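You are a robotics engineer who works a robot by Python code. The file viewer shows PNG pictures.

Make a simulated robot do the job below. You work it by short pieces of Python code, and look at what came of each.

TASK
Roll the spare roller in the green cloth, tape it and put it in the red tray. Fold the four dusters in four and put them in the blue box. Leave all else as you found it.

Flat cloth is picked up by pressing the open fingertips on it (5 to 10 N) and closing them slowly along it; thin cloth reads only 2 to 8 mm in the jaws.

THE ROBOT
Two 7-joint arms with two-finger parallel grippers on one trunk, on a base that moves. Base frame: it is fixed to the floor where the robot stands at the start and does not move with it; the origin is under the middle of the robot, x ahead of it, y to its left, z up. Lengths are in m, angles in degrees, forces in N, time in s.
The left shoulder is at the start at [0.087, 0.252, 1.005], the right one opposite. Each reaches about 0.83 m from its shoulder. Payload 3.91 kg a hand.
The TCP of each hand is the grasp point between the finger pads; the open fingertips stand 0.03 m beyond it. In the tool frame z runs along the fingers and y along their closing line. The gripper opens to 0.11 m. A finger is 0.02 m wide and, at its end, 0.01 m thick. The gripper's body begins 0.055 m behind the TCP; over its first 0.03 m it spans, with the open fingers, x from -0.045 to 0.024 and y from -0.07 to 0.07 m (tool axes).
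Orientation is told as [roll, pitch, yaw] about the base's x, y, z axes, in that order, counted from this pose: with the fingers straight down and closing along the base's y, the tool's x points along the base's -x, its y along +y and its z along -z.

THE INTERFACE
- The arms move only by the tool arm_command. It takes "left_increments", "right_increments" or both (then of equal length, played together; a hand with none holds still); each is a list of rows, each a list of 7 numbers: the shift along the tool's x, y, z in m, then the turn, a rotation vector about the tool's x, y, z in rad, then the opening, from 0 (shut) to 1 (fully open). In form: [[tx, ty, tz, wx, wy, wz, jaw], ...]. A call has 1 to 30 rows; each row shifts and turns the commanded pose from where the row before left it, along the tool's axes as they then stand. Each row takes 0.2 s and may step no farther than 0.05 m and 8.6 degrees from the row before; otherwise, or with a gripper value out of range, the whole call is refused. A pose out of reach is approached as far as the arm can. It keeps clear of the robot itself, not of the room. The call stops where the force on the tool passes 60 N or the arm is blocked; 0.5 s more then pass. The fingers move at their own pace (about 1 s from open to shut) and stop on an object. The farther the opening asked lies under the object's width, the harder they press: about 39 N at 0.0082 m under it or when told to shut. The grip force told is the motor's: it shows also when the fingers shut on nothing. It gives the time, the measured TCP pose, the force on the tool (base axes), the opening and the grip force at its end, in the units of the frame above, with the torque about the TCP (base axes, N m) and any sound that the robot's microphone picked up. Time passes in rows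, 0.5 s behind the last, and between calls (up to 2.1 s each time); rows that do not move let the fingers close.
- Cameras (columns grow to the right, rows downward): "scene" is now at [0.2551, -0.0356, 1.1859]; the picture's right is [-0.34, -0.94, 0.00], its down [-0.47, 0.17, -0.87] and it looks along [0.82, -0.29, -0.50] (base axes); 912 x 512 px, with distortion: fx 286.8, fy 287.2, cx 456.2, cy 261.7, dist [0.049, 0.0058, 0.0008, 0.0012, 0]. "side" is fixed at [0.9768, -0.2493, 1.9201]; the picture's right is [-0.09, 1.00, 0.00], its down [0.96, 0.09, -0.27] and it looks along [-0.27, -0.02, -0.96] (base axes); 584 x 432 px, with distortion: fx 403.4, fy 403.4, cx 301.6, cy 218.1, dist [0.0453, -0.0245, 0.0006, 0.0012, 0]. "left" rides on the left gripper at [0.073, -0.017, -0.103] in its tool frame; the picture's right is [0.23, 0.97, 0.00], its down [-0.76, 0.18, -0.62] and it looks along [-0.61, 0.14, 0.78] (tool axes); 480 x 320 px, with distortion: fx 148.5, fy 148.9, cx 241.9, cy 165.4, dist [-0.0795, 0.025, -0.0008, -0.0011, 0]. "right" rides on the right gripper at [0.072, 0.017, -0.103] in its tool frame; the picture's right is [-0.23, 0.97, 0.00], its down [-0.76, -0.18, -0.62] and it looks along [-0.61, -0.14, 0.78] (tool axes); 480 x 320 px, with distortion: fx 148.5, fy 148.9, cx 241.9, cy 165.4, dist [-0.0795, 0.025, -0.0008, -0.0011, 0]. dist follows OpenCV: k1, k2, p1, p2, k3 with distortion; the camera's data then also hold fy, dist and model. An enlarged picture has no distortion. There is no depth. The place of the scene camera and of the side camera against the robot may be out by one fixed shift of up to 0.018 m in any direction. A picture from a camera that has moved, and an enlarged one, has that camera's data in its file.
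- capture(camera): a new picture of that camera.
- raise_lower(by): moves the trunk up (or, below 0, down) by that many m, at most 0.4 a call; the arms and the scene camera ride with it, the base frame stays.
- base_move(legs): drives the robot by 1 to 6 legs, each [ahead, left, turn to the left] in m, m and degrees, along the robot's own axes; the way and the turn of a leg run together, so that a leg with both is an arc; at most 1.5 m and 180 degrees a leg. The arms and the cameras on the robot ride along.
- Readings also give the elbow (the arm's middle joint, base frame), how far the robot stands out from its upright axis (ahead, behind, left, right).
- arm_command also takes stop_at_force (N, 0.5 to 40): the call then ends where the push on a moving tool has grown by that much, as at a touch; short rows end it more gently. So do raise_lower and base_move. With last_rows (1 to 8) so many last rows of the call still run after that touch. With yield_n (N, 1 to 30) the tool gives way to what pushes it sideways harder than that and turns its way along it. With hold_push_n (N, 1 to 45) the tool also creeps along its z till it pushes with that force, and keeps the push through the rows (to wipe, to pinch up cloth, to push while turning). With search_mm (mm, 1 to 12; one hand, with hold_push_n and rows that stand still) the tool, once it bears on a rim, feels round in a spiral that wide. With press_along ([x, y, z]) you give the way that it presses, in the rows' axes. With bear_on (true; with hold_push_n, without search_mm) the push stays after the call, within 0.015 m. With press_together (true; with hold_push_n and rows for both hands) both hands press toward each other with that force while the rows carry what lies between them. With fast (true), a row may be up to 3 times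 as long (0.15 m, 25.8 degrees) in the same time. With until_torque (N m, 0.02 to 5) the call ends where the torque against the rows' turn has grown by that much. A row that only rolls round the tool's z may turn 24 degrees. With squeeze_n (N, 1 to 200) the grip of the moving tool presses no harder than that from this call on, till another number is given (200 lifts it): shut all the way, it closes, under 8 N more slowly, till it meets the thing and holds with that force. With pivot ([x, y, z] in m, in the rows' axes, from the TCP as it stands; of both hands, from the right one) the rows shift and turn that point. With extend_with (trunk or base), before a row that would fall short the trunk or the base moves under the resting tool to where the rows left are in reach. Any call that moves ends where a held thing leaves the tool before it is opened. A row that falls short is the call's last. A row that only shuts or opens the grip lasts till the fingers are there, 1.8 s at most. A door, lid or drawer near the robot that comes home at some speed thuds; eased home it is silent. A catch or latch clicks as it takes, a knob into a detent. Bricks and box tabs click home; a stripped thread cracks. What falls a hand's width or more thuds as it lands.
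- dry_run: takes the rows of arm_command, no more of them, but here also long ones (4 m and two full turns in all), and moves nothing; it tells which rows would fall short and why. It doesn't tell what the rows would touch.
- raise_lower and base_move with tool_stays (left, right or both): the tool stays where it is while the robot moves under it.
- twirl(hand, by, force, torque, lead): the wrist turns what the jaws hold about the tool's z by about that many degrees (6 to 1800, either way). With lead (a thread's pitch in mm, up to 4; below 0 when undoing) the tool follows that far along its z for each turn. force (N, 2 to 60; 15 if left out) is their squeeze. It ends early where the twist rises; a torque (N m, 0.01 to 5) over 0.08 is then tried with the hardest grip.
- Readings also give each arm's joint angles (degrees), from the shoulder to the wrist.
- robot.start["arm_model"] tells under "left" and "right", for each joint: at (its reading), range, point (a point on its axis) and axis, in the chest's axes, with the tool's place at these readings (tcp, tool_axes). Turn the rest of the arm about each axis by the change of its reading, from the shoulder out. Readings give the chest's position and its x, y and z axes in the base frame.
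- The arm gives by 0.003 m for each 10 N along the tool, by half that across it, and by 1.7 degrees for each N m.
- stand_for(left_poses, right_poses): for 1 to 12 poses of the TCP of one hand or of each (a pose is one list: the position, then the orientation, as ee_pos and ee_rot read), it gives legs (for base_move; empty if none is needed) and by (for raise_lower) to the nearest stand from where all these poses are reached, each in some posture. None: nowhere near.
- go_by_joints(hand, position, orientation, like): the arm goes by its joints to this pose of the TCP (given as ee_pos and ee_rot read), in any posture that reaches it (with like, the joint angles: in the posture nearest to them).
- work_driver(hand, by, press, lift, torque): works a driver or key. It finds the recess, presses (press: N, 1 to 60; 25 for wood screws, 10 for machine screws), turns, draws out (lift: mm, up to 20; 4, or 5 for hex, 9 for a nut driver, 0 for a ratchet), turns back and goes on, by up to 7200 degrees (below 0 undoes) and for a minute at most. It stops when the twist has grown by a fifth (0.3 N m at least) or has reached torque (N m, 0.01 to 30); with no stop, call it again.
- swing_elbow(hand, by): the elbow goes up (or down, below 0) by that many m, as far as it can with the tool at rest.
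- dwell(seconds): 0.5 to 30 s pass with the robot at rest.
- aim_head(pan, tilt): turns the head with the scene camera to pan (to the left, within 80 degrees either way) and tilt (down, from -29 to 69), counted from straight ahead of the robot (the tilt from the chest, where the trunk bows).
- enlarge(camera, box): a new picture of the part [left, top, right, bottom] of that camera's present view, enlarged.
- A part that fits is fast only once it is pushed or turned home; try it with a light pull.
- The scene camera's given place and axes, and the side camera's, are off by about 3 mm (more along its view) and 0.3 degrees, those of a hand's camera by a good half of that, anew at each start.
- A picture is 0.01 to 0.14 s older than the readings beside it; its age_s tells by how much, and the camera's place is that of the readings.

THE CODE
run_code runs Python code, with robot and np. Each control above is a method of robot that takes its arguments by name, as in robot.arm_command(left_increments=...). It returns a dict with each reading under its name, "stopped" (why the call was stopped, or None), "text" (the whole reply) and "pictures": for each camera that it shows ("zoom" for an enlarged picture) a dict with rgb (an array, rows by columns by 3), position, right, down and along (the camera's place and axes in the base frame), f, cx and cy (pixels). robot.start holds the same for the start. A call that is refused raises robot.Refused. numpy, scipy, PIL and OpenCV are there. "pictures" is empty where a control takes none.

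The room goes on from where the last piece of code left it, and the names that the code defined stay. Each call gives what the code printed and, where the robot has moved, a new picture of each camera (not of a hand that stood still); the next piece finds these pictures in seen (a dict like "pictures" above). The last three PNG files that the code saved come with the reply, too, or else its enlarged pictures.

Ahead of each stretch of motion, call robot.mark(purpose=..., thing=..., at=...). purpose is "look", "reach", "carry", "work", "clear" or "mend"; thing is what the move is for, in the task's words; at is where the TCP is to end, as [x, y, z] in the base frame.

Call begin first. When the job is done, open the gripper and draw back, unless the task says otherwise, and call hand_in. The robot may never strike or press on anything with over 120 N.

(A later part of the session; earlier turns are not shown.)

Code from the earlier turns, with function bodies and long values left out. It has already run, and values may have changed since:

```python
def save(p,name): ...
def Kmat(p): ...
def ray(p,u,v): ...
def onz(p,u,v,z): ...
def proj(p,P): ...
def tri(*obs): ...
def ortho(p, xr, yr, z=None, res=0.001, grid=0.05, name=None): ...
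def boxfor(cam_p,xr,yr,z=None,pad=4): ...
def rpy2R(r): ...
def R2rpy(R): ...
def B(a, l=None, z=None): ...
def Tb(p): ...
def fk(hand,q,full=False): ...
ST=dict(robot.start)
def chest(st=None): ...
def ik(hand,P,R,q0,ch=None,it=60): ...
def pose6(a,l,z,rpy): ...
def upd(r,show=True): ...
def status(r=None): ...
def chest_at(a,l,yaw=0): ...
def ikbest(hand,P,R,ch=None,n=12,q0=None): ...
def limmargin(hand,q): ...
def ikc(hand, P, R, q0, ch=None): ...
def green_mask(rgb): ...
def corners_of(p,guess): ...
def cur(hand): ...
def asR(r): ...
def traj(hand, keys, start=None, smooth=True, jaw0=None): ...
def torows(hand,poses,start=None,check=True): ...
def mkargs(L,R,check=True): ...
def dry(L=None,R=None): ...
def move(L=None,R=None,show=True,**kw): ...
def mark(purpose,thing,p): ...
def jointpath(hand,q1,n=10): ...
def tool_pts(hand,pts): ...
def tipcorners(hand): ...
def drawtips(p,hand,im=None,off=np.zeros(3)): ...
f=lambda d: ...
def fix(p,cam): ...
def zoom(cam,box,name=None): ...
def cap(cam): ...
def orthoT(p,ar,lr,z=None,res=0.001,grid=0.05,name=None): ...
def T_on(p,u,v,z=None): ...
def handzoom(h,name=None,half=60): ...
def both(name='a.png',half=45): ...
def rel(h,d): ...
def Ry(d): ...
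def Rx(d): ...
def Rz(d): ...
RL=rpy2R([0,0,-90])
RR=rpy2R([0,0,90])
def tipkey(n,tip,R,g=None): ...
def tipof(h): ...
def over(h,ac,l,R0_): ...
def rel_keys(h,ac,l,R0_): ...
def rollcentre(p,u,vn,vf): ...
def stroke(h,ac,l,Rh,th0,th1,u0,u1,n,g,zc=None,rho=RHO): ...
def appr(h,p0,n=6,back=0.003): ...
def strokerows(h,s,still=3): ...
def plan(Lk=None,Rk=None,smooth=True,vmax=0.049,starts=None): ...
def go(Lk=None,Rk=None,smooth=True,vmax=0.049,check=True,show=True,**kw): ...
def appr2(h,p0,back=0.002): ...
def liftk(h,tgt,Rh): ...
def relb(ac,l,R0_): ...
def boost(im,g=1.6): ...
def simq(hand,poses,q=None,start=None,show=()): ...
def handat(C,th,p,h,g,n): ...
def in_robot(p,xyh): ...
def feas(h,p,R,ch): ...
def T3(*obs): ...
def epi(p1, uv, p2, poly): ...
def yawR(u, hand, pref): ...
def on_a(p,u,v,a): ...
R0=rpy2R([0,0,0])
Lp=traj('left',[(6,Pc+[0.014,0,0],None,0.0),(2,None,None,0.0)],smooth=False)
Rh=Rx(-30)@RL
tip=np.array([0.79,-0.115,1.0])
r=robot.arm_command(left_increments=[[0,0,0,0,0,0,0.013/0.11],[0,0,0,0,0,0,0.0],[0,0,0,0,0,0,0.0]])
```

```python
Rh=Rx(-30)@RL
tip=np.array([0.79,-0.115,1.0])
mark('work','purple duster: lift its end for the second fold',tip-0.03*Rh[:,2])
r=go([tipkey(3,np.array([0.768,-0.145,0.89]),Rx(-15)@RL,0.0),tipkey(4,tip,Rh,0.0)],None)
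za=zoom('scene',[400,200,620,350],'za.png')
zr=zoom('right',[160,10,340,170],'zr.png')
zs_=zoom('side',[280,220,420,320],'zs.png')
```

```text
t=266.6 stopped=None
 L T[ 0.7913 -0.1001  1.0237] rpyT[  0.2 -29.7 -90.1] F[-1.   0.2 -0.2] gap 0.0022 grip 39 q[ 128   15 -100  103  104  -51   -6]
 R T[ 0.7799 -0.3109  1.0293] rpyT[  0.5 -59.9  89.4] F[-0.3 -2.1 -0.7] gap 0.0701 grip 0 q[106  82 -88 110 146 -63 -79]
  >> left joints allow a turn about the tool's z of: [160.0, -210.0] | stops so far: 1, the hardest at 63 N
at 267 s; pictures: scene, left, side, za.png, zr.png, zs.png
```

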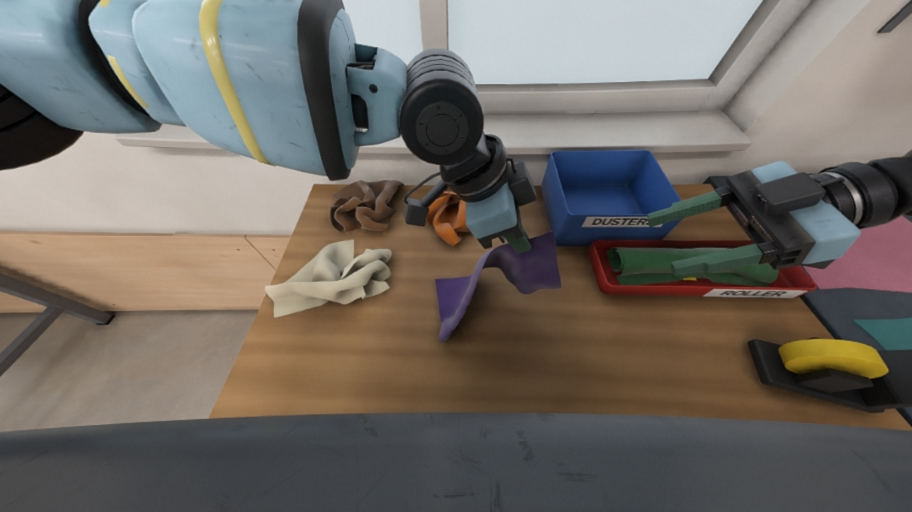

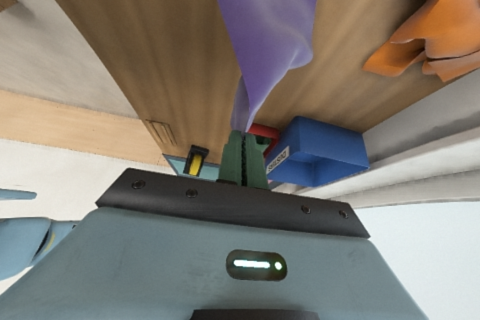

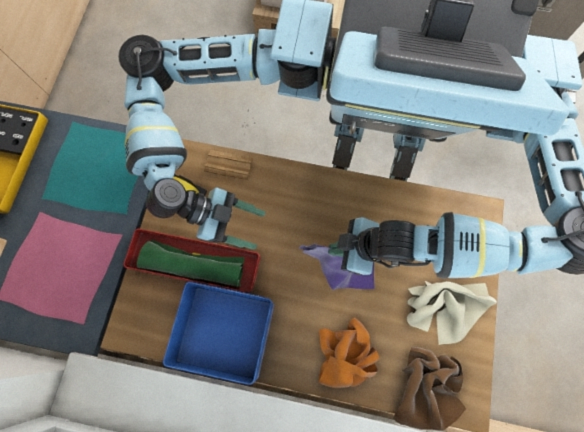

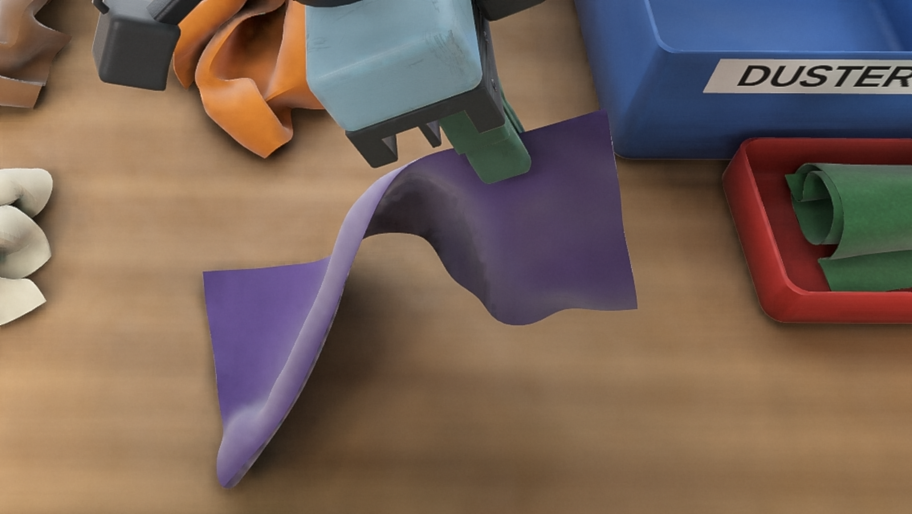

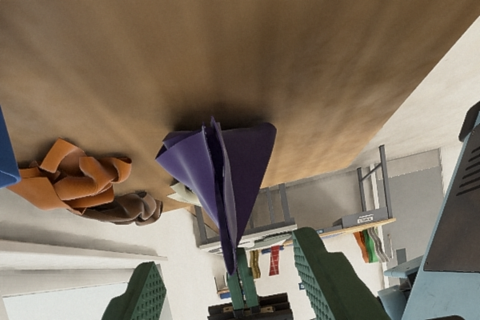

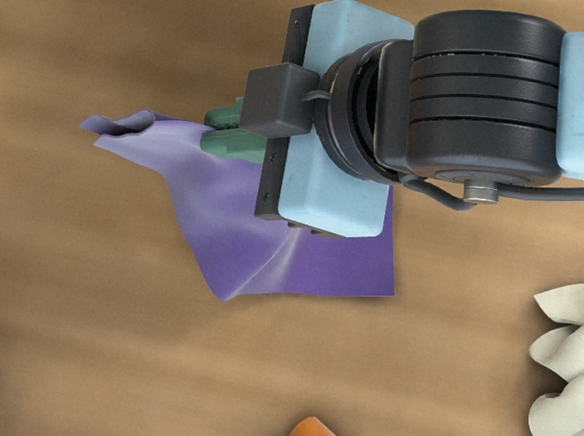

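```python
za=zoom('scene',[500,215,600,305],'za.png')
zr=zoom('right',[205,55,285,155],'zr.png')
zs_=zoom('side',[292,232,342,268],'zs.png')
```

```text
at 267 s; pictures: za.png, zr.png, zs.png
```

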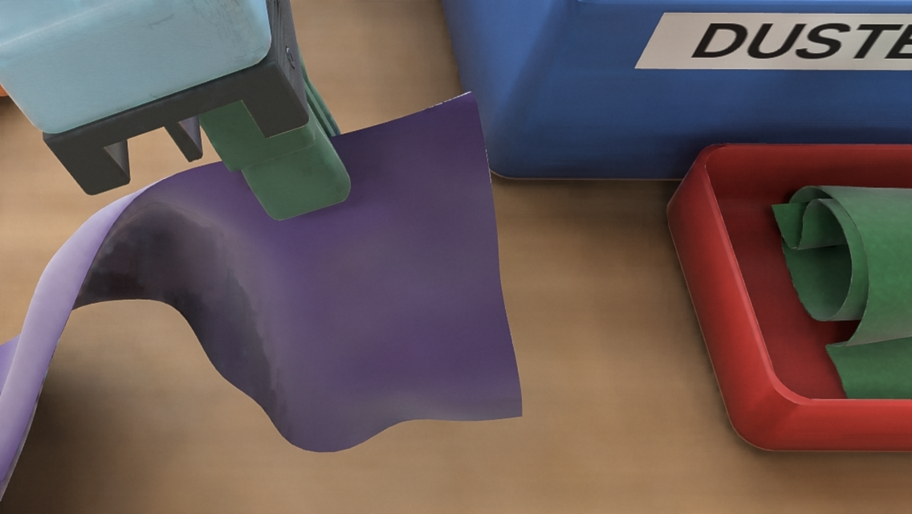

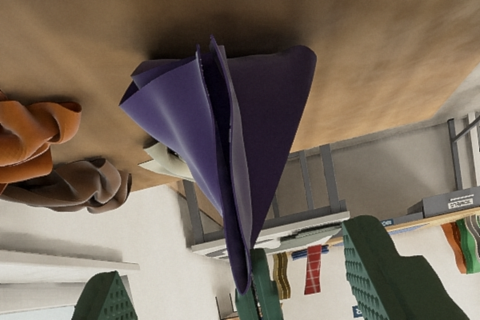

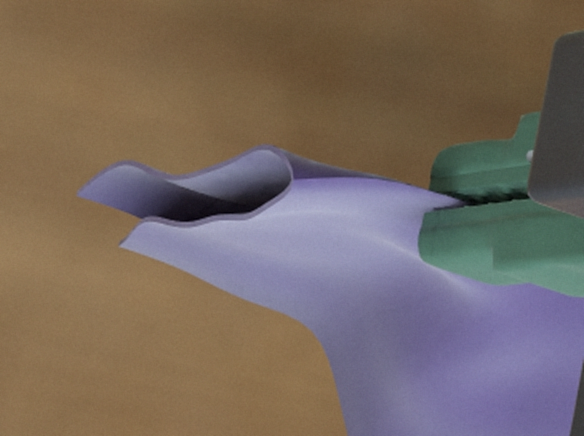

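```python
Pk,e=T3((za,470,92),(zs_,291,175),(zr,243,293)); print('crease end',Pk,e)
Pn,e=T3((za,522,416),(zs_,80,194),(zr,212,37)); print('near corner',Pn,e)
Pf,e=T3((zs_,120,246),(zr,196,50)); print('far corner',Pf,e)
polyN=[(80,194),(100,175),(128,162),(160,173),(185,177),(225,163),(268,147),(288,160)]
for uv in [(484,130),(493,190),(500,270),(512,345)]:
    print(epi(za,uv,zs_,polyN))
print(np.linalg.norm(Pk-Pn),np.linalg.norm(Pk-Pf))
```

```text
crease end [ 0.7908 -0.1491  1.0221] [0.0003, 0.0018, 0.0018]
near corner [ 0.7767 -0.1951  0.8959] [0.0011, 0.0023, 0.0016]
far corner [ 0.7869 -0.1838  0.8946] [0.0016, 0.0016]
(array([ 0.7866, -0.1537,  1.0132]), np.float64(0.0))
(array([ 0.7853, -0.1618,  0.9914]), np.float64(0.0))
(array([ 0.7838, -0.1726,  0.9588]), np.float64(0.0))
(array([ 0.7776, -0.1825,  0.9316]), np.float64(0.0))
0.13516403062438404 0.13228058533146816
at 267 s; pictures: none, as the robot has not moved
```

```python
Rg=Rx(72)@RR
tip=np.array([0.787,-0.146,0.946])
P=tip-0.03*Rg[:,2]
mark('reach','purple duster: both layers of its end',P)
r=go(None,[(3,P-0.065*Rg[:,2],Rg,0.055),(3,P,Rg,0.05)])
za=zoom('scene',[490,215,610,315],'za.png')
zr=zoom('right',[180,70,300,190],'zr.png')
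```

```text
t=269.2 stopped=None
 L T[ 0.7911 -0.0995  1.0237] rpyT[ -0.1 -29.9 -90. ] F[-1.  -0.1 -0.1] gap 0.0022 grip 39 q[ 128   15 -100  103  104  -51   -6]
 R T[ 0.7861 -0.174   0.9559] rpyT[ -0.5 -72.   90.6] F[-0.4 -2.5 -1.1] gap 0.0490 grip 0 q[ 85  66 -81 113 148 -40 -87]
  >> right joints allow a turn about the tool's z of: [270.0, -100.0] | stops so far: 1, the hardest at 63 N
at 269 s; pictures: scene, right, side, za.png, zr.png
```

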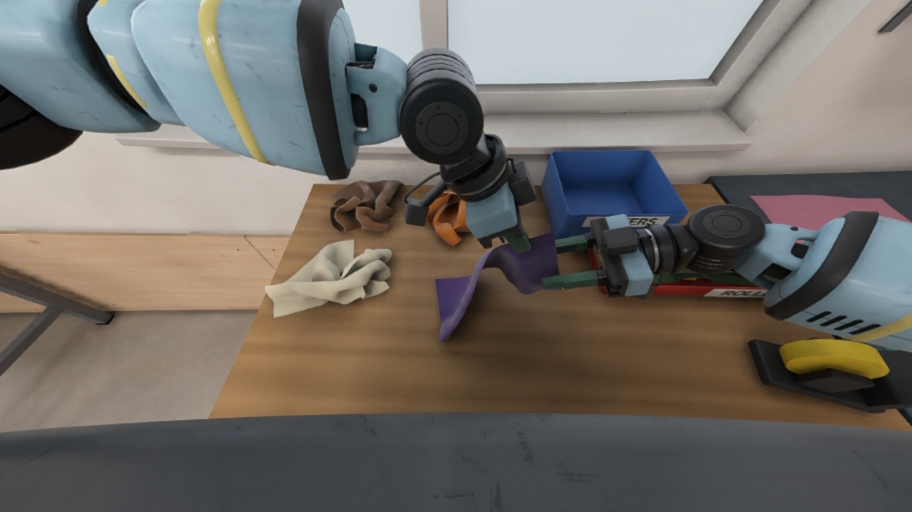

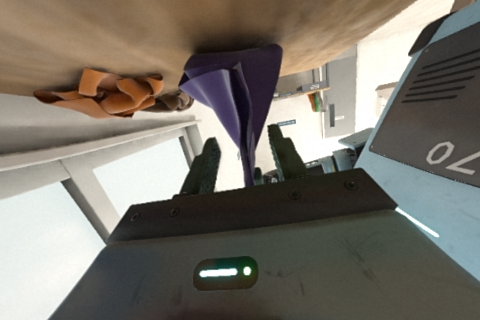

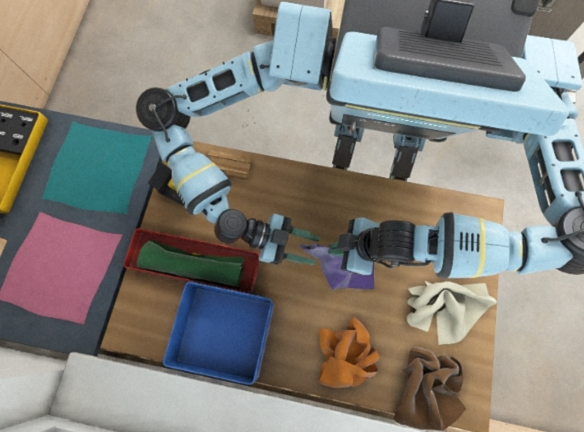

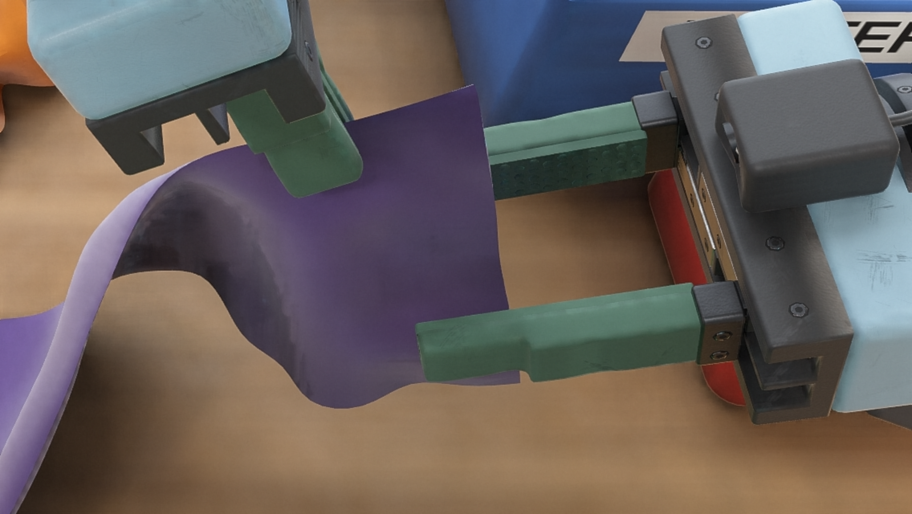

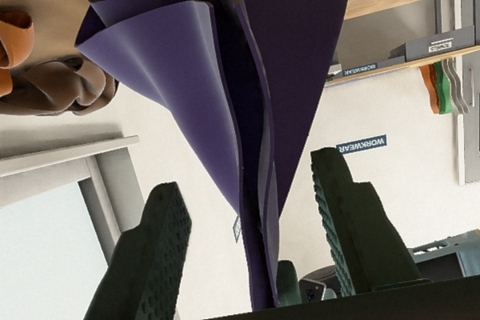

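```python
r=go(None,[(1,None,None,0.02),(1,None,None,0.0)])
Pl,Rl=cur('left'); Pr,Rr=cur('right')
Rv=Ry(-8)@R0
Lk=[(1,Pl,None,0.03),(3,Pl+np.array([0,0.06,0.045]),Rl,0.04),(7,np.array([0.78,0.17,1.08]),Rx(-10)@RL,0.04),(11,np.array([0.78,0.21,1.03]),RL,0.04)]
Rk=[(1,Pr,None,0.0),(3,Pr+np.array([0,0.0,0.03]),Rx(62)@RR,0.0),(7,np.array([0.80,-0.17,1.13]),Rx(20)@rpy2R([0,0,75]),0.0),(11,np.array([0.93,-0.22,1.21]),Rv,0.0)]
Lp,Rp=plan(Lk,Rk)
simq('right',Rp,show=(10,len(Rp)-1)); simq('left',Lp,show=(len(Lp)-1,))
dry(Lp,Rp)
# in-box path check
for p in [(1.02,-0.29,1.19),(1.02,-0.30,1.11),(1.02,-0.43,0.955),(1.02,-0.31,0.868)]:
    q=simq('right',Rp+traj('right',[(8,np.array(p),Rv if p[2]>1.15 else R0,0.0)],start=(Rp[-1][0],Rp[-1][1])),show=(len(Rp)+7,))
```

```text
t=270.7 stopped=None
 L T[ 0.7911 -0.0994  1.0237] rpyT[ -0.1 -29.9 -90. ] F[-1.   0.  -0.2] gap 0.0022 grip 39 q[ 128   15 -100  103  104  -51   -6]
 R T[ 0.7863 -0.1741  0.956 ] rpyT[ -0.6 -72.   90.7] F[-0.4 -2.2 -1.1] gap 0.0026 grip 39 q[ 85  66 -81 113 148 -40 -87]
  >> left_mean force: [-0.95, -0.07, -0.08] | right_mean force: [-0.47, -2.39, -1.01] | right joints allow a turn about the tool's z of: [270.0, -100.0] | stops so far: 1, the hardest at 63 N
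10 [136.  49. -91. 112. 118. -80. -10.] 0.0 [ 0.6477 -0.4975  1.2527]
21 [ 149.   31. -105.   77.  112.  -95.   44.] 0.0001 [ 0.6733 -0.4129  1.3271]
21 [ 138.   51. -108.  121.  103.  -84.  -24.] 0.0 [0.6289 0.4779 1.2463]
DRY: every row is in reach
29 [ 141.   24. -107.   46.  109.  -96.   21.] 0.0001 [ 0.7077 -0.3741  1.2973]
29 [ 134.   23. -109.   44.  110.  -96.   19.] 0.0 [ 0.7231 -0.3734  1.259 ]
29 [ 120.   34. -112.   41.  107.  -82.    5.] 0.0 [ 0.7134 -0.43    1.18  ]
29 [ 113.   26. -113.   48.  105.  -72.   20.] 0.0 [ 0.7335 -0.3862  1.1436]
at 271 s; pictures: scene, right, side
```

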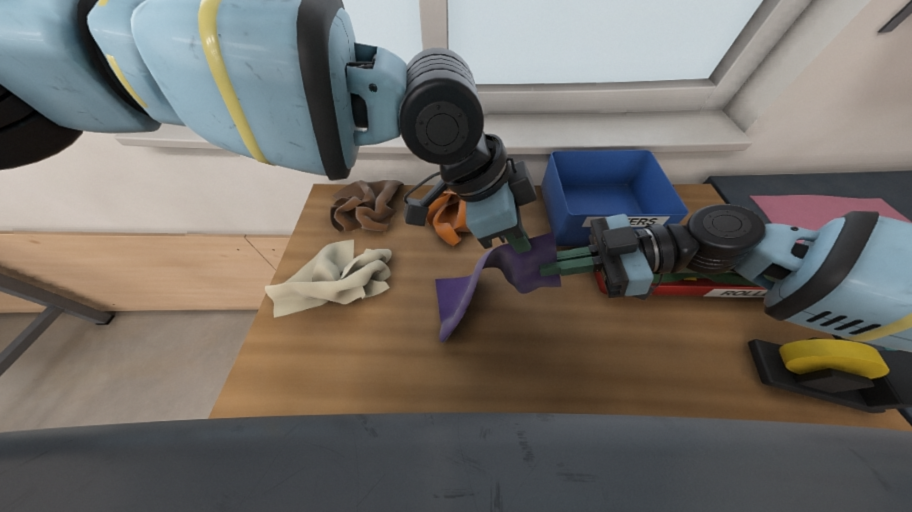

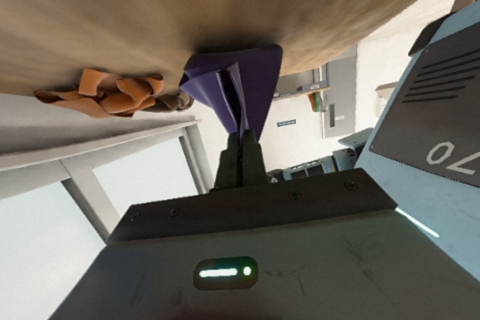

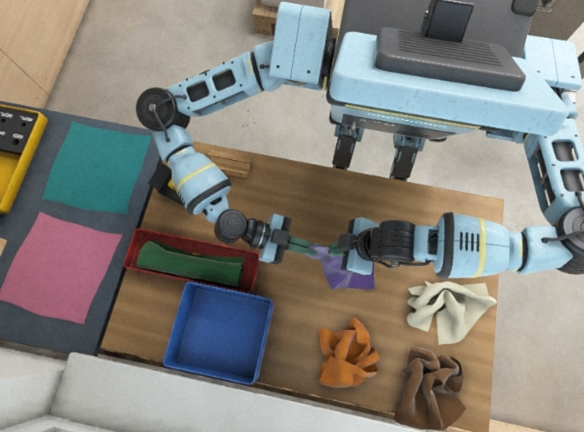

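```python
Rk[-1]=(11,np.array([0.93,-0.22,1.21]),R0,0.0)
mark('carry','purple duster',[0.93,-0.22,1.21])
r=go(Lk,Rk)
za=zoom('scene',[490,60,690,270],'za.png')
zr=zoom('right',[170,30,310,170],'zr.png')
zl=zoom('left',[190,25,340,175],'zl.png')
```

```text
t=276.3 stopped=None
 L T[0.7796 0.2095 1.0307] rpyT[ -0.1  -0.3 -89.9] F[-0.1 -0.5 -0.2] gap 0.0400 grip 0 q[ 139   51 -108  121  104  -83  -24]
 R T[ 0.9297 -0.2203  1.2101] rpyT[ 0.1 -0.2  0. ] F[-0.2 -0.3 -0.5] gap 0.0026 grip 39 q[ 148   27 -105   68  117 -102   40]
  >> left joints allow a turn about the tool's z of: [150.0, -200.0] | right joints allow a turn about the tool's z of: [140.0, -210.0] | stops so far: 1, the hardest at 63 N
at 279 s; pictures: scene, right, left, side, za.png, zr.png, zl.png
```

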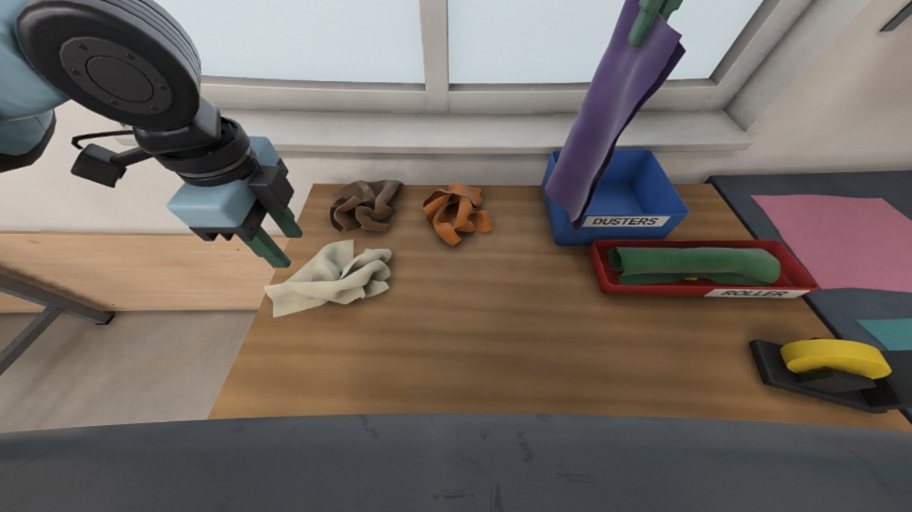

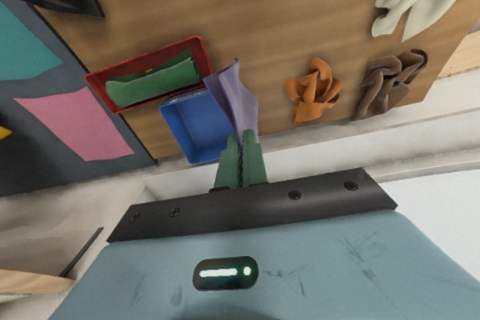

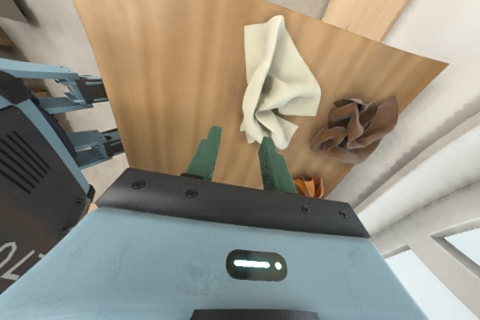

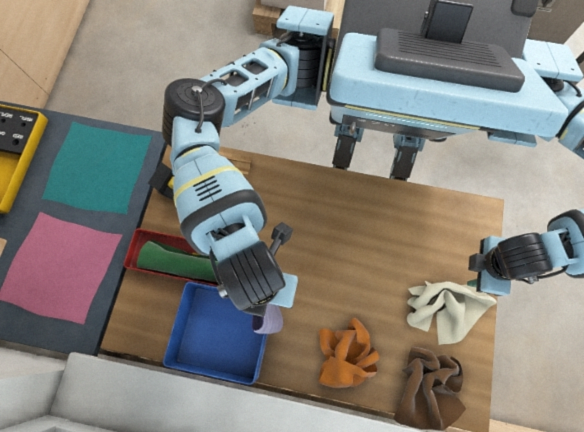

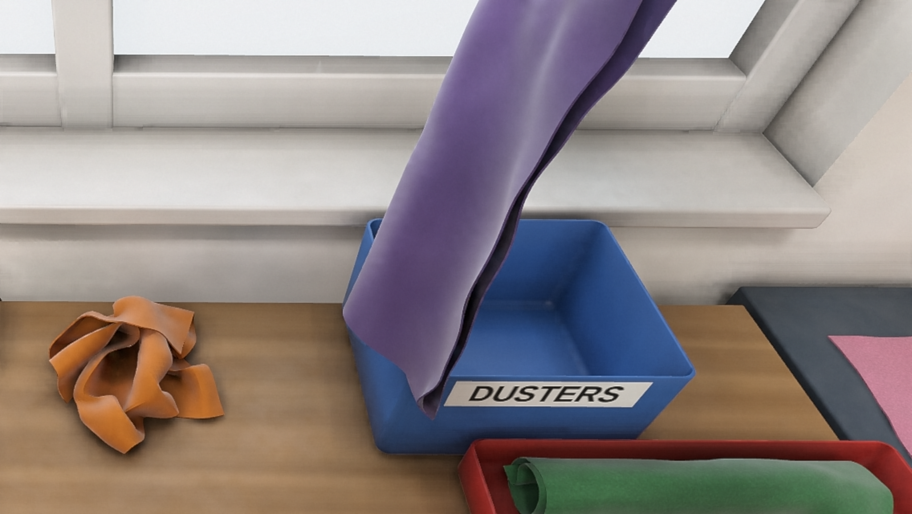

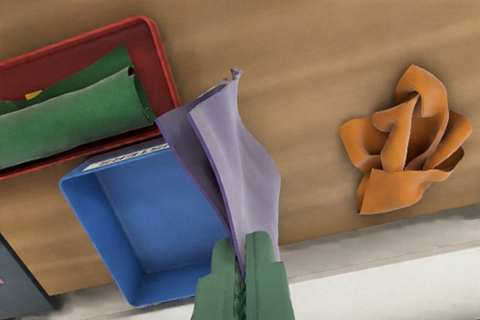

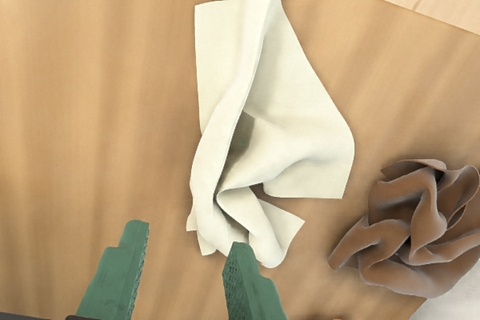

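```python
zs_=zoom('side',[235,285,305,345],'zs.png')
za=zoom('scene',[500,0,720,240],'za.png')
zr=zoom('right',[190,45,280,150],'zr.png')
```

```text
at 279 s; pictures: zs.png, za.png, zr.png
```

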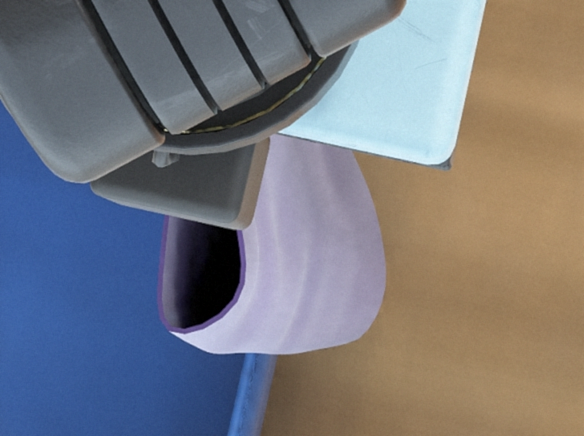

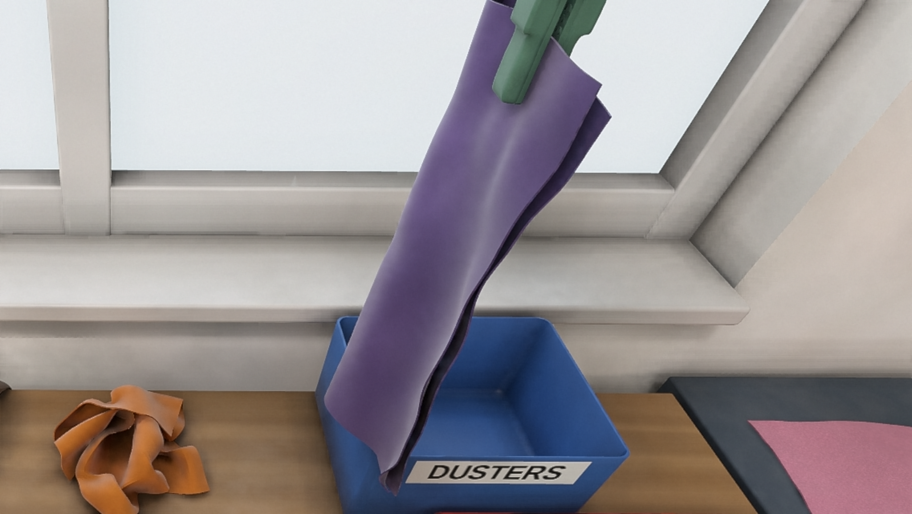

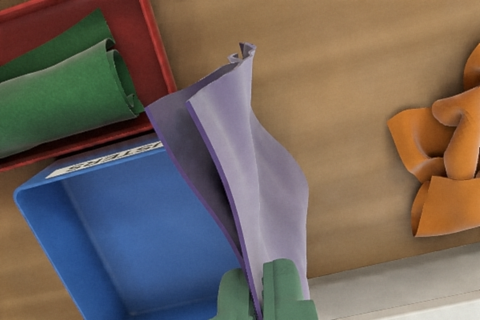

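```python
print('open corner',T3((za,397,494),(zr,243,44)),T3((za,380,478),(zr,255,46)))
print('crease bottom',T3((za,326,403),(zs_,378,315)))
print('top corners',T3((za,602,84),(zr,187,100)),T3((za,611,116),(zr,145,109)))
print('top crease',T_on(zs_,185,331,1.205))
pb=zoom('side',[155,272,285,392],'pb.png')
```

```text
open corner (array([ 0.8644, -0.2227,  0.9389]), [0.0055, 0.0055]) (array([ 0.8691, -0.2112,  0.9495]), [0.0014, 0.0014])
crease bottom (array([ 0.9832, -0.1959,  0.9233]), [0.0014, 0.0014])
top corners (array([ 0.8663, -0.224 ,  1.205 ]), [0.0019, 0.0019]) (array([ 0.8671, -0.2364,  1.1925]), [0.0015, 0.0015])
top crease [ 0.9969 -0.2244  1.205 ]
at 279 s; pictures: pb.png
```

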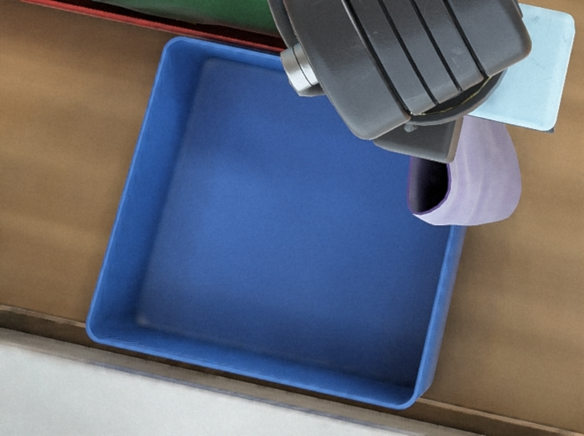

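```python
for uv in [(205,62),(138,322),(400,385)]: print(T_on(pb,*uv,0.825))
Rb=rpy2R([0,0,-3])
Rk=[(4,np.array([1.005,-0.272,1.222]),Rb,0.0),(3,np.array([1.022,-0.285,1.14]),Rb,0.0),(4,np.array([1.022,-0.345,1.045]),Rb,0.0),(4,np.array([1.022,-0.424,0.95]),R0,0.0)]
mark('work','purple duster: second fold, into the blue box',[1.022,-0.424,0.95])
r=go(None,Rk)
za=zoom('scene',[530,140,700,255],'za.png')
zr=zoom('right',[130,40,400,220],'zr.png')
pb=zoom('side',[155,272,285,392],'pb.png')
```

```text
[ 0.9294 -0.4461  0.825 ]
[ 1.1133 -0.4435  0.825 ]
[ 1.1169 -0.2536  0.825 ]
t=282.6 stopped=None
 L T[0.78   0.2097 1.0304] rpyT[ -0.2  -0.3 -89.8] F[ 0.  -0.3 -0.3] gap 0.0400 grip 0 q[ 139   51 -108  121  104  -83  -24]
 R T[ 1.0217 -0.4247  0.95  ] rpyT[-0.3  0.3  0. ] F[-0.2 -0.4 -0.2] gap 0.0026 grip 39 q[ 119   33 -111   40  106  -82    6]
  >> right joints allow a turn about the tool's z of: [170.0, -170.0] | stops so far: 1, the hardest at 63 N
at 283 s; pictures: scene, right, side, za.png, zr.png, pb.png
```

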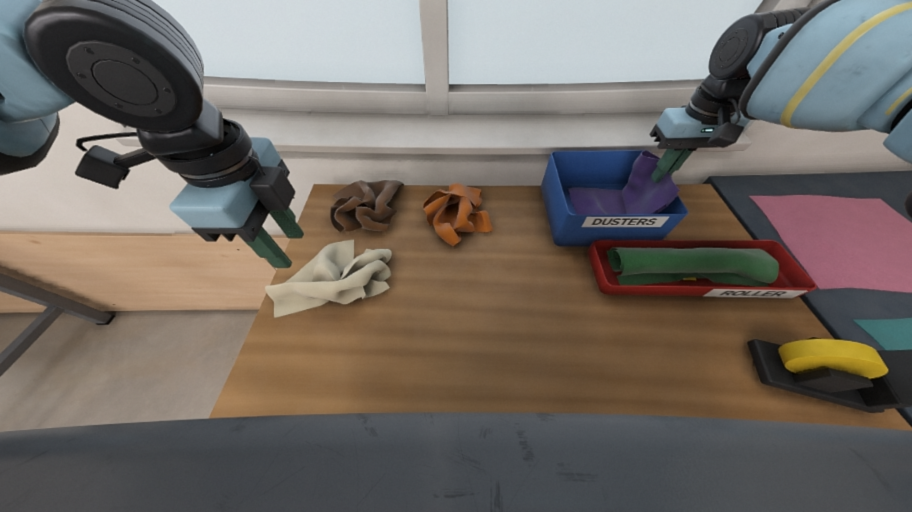

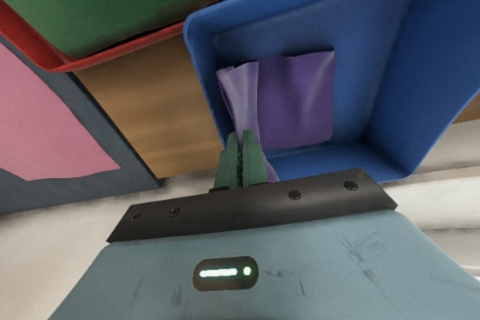

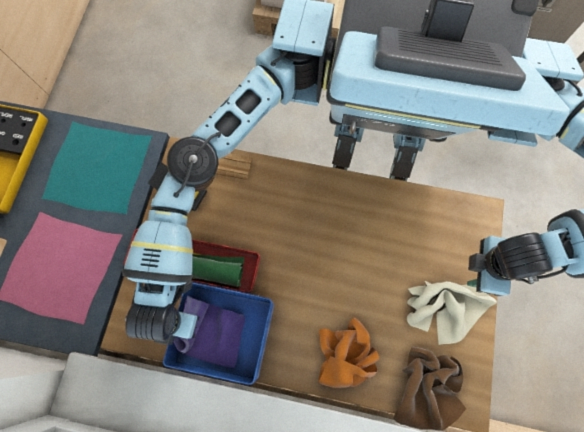

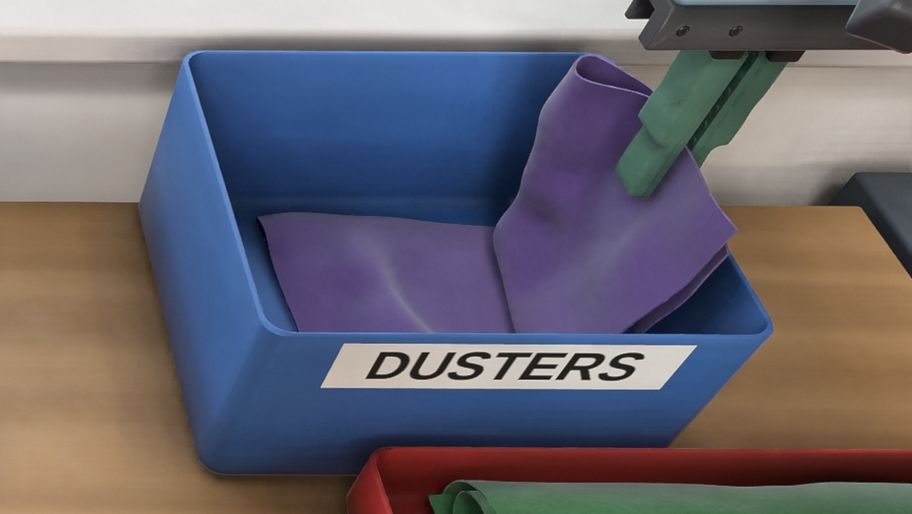

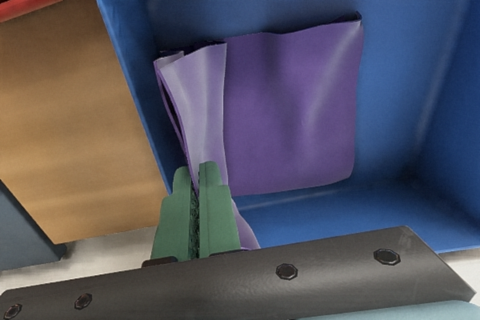

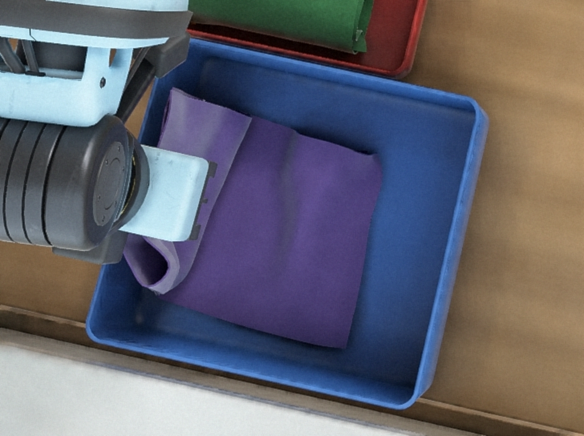

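```python
print('open corner',T3((pb,378,155),(zr,362,20)))
print('crease end',T3((pb,346,347),(zr,352,177),(za,259,218)))
print('mid',T_on(pb,366,260,0.832),T_on(zr,357,100,0.832))
print('bulge',T3((pb,251,118),(zr,226,44)))
print('top corner',T3((pb,173,87),(zr,154,61),(za,737,230)))
print('top crease',T3((pb,160,283),(za,590,56)))
print('near edge',T_on(pb,295,128,0.83),T_on(zr,262,32,0.83),T_on(zr,165,52,0.83))
print('crease',T_on(pb,250,328,0.836),T_on(pb,170,300,0.836))
```

```text
open corner (array([ 0.97  , -0.303 ,  0.8441]), [0.001, 0.001])
crease end (array([ 1.0962, -0.2922,  0.8352]), [0.004, 0.0041, 0.0038])
mid [ 1.0407 -0.2957  0.832 ] [ 1.0256 -0.2923  0.832 ]
bulge (array([ 0.9624, -0.3935,  0.8631]), [0.0002, 0.0002])
top corner (array([ 0.9556, -0.4274,  0.9471]), [0.0013, 0.0014, 0.0003])
top crease (array([ 1.073 , -0.4048,  0.9491]), [0.0021, 0.0021])
near edge [ 0.9623 -0.3682  0.83  ] [ 0.9633 -0.3647  0.83  ] [ 0.9589 -0.4361  0.83  ]
crease [ 1.1003 -0.3632  0.836 ] [ 1.0936 -0.4227  0.836 ]
at 283 s; pictures: none, as the robot has not moved
```

```python
Rb=rpy2R([0,0,0])
Rk=[tipkey(2,np.array([1.025,-0.382,0.915]),Rb,0.0),tipkey(2,np.array([1.028,-0.343,0.883]),Rb,0.0),tipkey(2,np.array([1.029,-0.330,0.847]),Rb,0.0)]
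mark('work','purple duster: second fold, into the blue box',[1.029,-0.33,0.877])
r=go(None,Rk)
za=zoom('scene',[530,140,700,255],'za.png')
zr=zoom('right',[130,40,400,220],'zr.png')
```

```text
t=284.7 stopped=None
 L T[0.78   0.2096 1.0305] rpyT[ -0.2  -0.3 -89.9] F[-0.1 -0.4 -0.2] gap 0.0400 grip 0 q[ 139   51 -108  121  104  -83  -24]
 R T[ 1.0288 -0.3289  0.878 ] rpyT[ 0.3 -0.1 -0.1] F[ 0.  -0.4 -0.1] gap 0.0026 grip 39 q[ 113   25 -111   43  106  -74   16]
  >> right joints allow a turn about the tool's z of: [160.0, -180.0] | stops so far: 1, the hardest at 63 N
at 285 s; pictures: scene, right, side, za.png, zr.png
```

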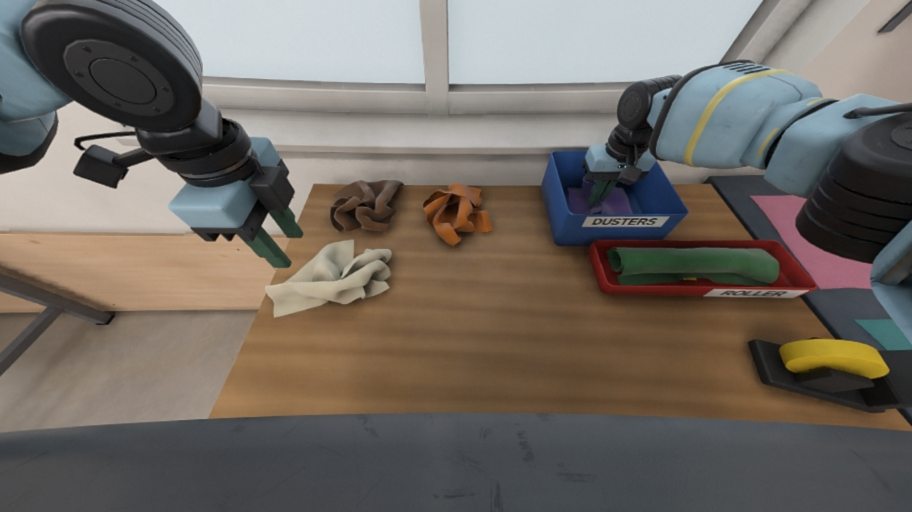

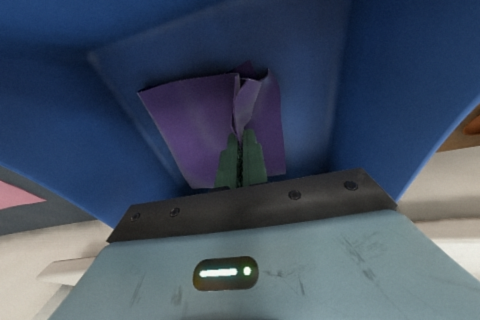

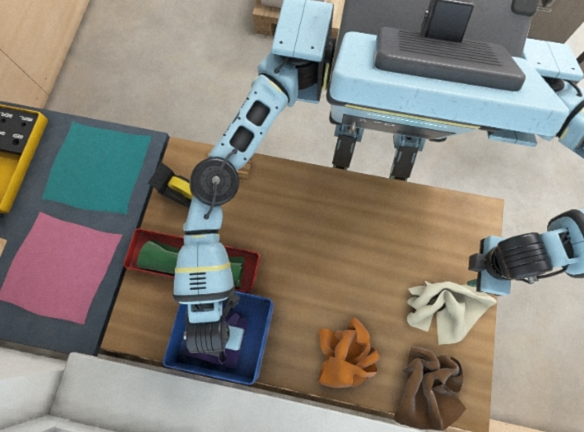

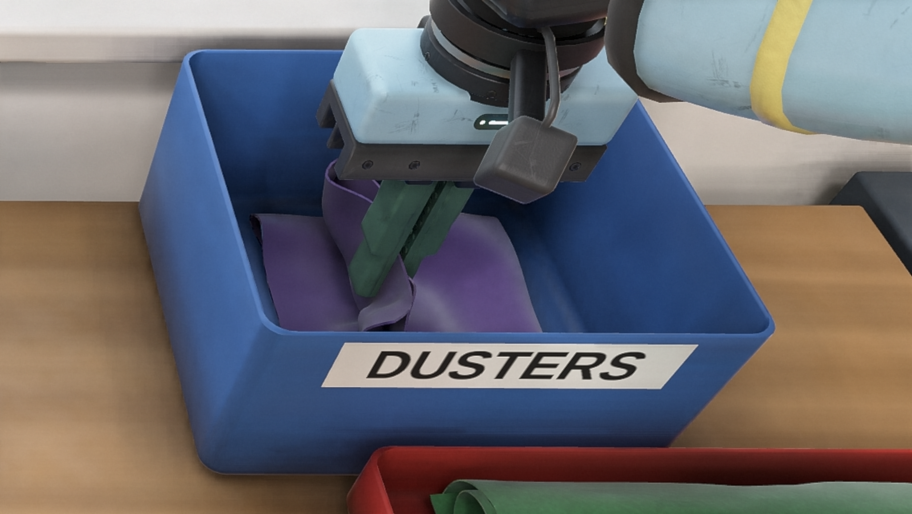

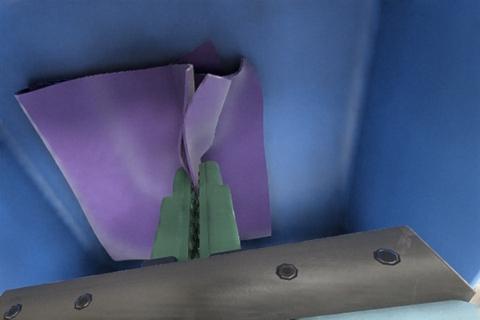

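```python
Pr,Rr=cur('right')
Rk=[(2,Pr+[0,0.013,0.001],None,0.035),(2,Pr+[0,0.026,0.03],None,0.04),(2,Pr+[-0.01,0.035,0.11],None,0.04),(7,np.array([0.86,-0.17,1.06]),Rx(10)@rpy2R([0,0,45]),0.04)]
mark('clear','purple duster',[0.86,-0.17,1.06])
r=go(None,Rk)
za=zoom('scene',[530,140,700,255],'za.png')
pb=zoom('side',[155,272,285,392],'pb.png')
```

```text
t=287.9 stopped=None
 L T[0.7799 0.2096 1.0305] rpyT[ -0.2  -0.3 -89.8] F[ 0.  -0.5 -0.3] gap 0.0400 grip 0 q[ 139   51 -108  121  104  -83  -24]
 R T[ 0.86   -0.1703  1.0595] rpyT[ 6.9 -6.8 44.6] F[-0.2 -0.7 -0.2] gap 0.0403 grip 0 q[ 135   39 -104  101  111  -78   15]
  >> right joints allow a turn about the tool's z of: [180.0, -190.0] | stops so far: 1, the hardest at 63 N
at 288 s; pictures: scene, right, side, za.png, pb.png
```

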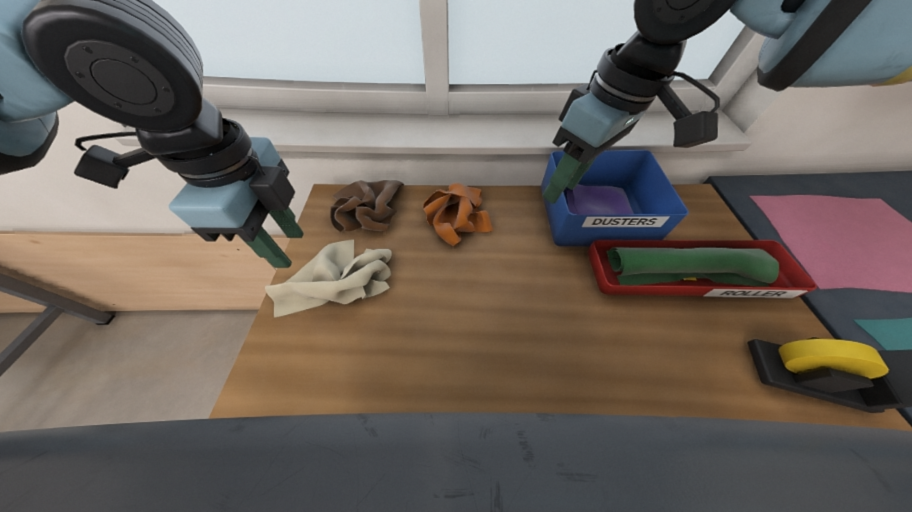

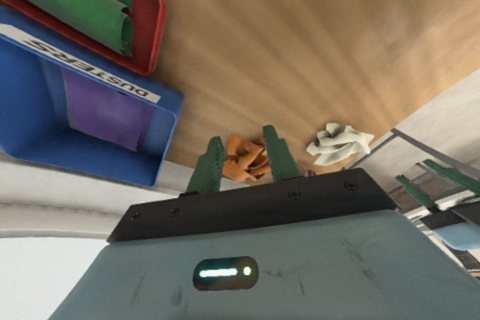

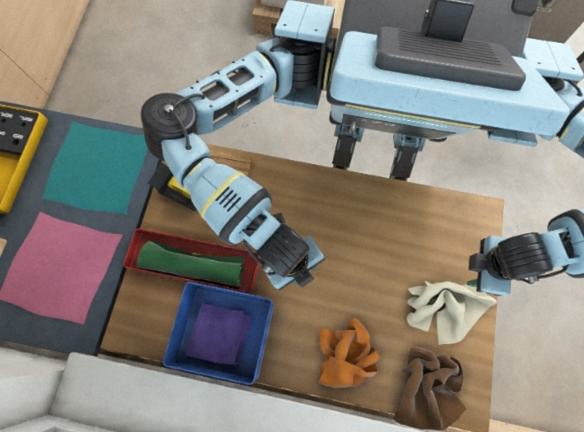

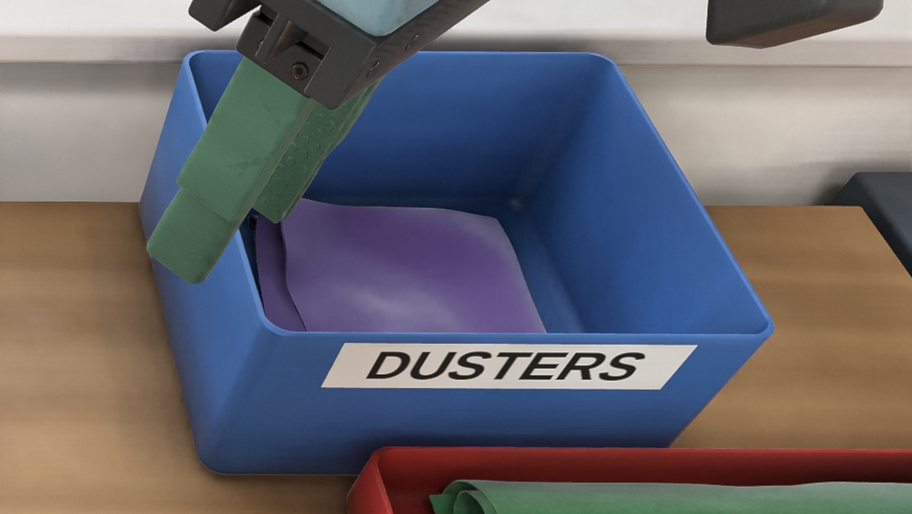

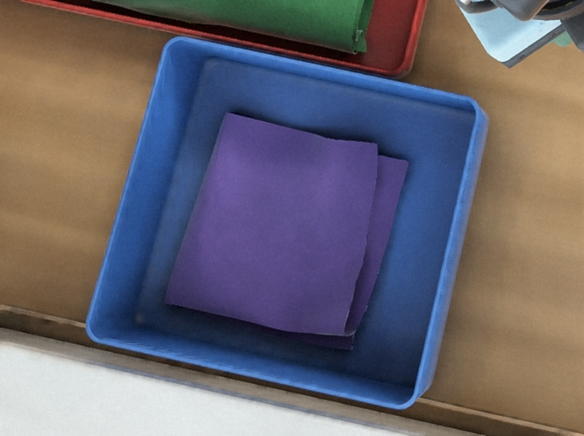

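```python
ca=zoom('scene',[258,232,402,322],'ca.png')
cs=zoom('side',[400,272,504,350],'cs.png')
cl=zoom('left',[220,5,340,160],'cl.png')
```

```text
at 288 s; pictures: ca.png, cs.png, cl.png
```

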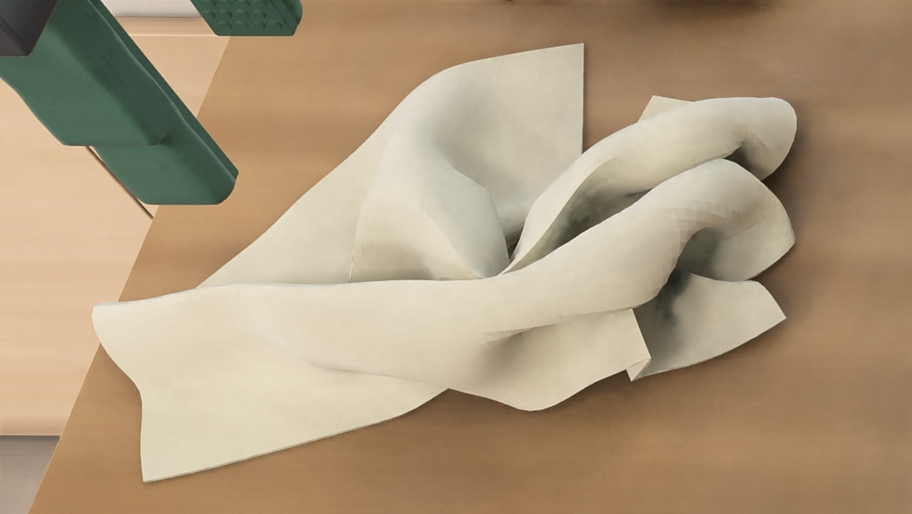

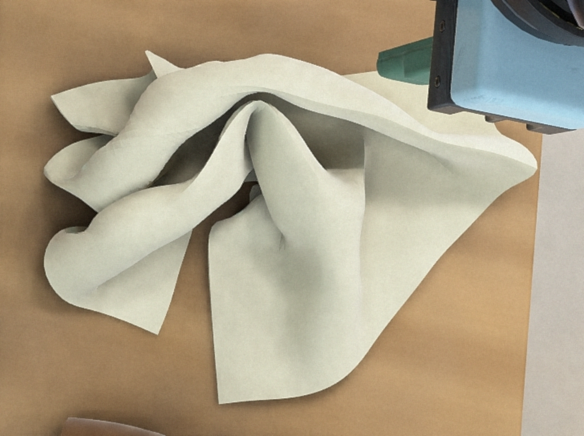

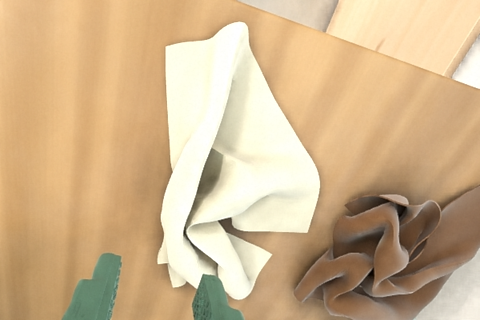

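```python
P4,e=T3((ca,786,318),(cs,51,96)); print('P4',P4,e)
P1,e=T3((ca,143,482),(cl,165,45)); print('P1',P1,e,T_on(ca,143,482,0.821),T_on(cl,165,45,0.821))
print('P4 edges',T3((ca,757,281),(cs,80,131)),T3((ca,633,379),(cs,147,51)), epi(ca,(730,349),cs,[(51,96),(80,86),(110,80),(150,75)]))
print('P1 edges',T_on(ca,141,420,0.822),T_on(ca,260,453,0.822),T_on(ca,400,416,0.822))
print('P2',T3((ca,583,44),(cs,219,404)),'P3',T3((ca,654,96),(cs,158,334)))
c4=zoom('scene',[362,272,398,302],'c4.png'); c1=zoom('scene',[262,292,306,322],'c1.png')
r4=zoom('right',[295,115,385,175],'r4.png')
```

```text
P4 [0.8152 0.1114 0.8236] [0.0001, 0.0001]
P1 [0.757  0.3157 0.8152] [0.0005, 0.0005] [0.7541 0.3121 0.821 ] [0.7575 0.3147 0.821 ]
P4 edges (array([0.8293, 0.125 , 0.8249]), [0.0018, 0.0018]) (array([0.786 , 0.1536, 0.8337]), [0.002, 0.002]) (array([0.8052, 0.1299, 0.8195]), np.float64(0.0))
P1 edges [0.7757 0.3202 0.822 ] [0.7641 0.2769 0.822 ] [0.7778 0.2347 0.822 ]
P2 (array([0.9401, 0.2084, 0.8186]), [0.0007, 0.0007]) P3 (array([0.9145, 0.1763, 0.8189]), [0.0002, 0.0002])
at 288 s; pictures: c4.png, c1.png, r4.png
```

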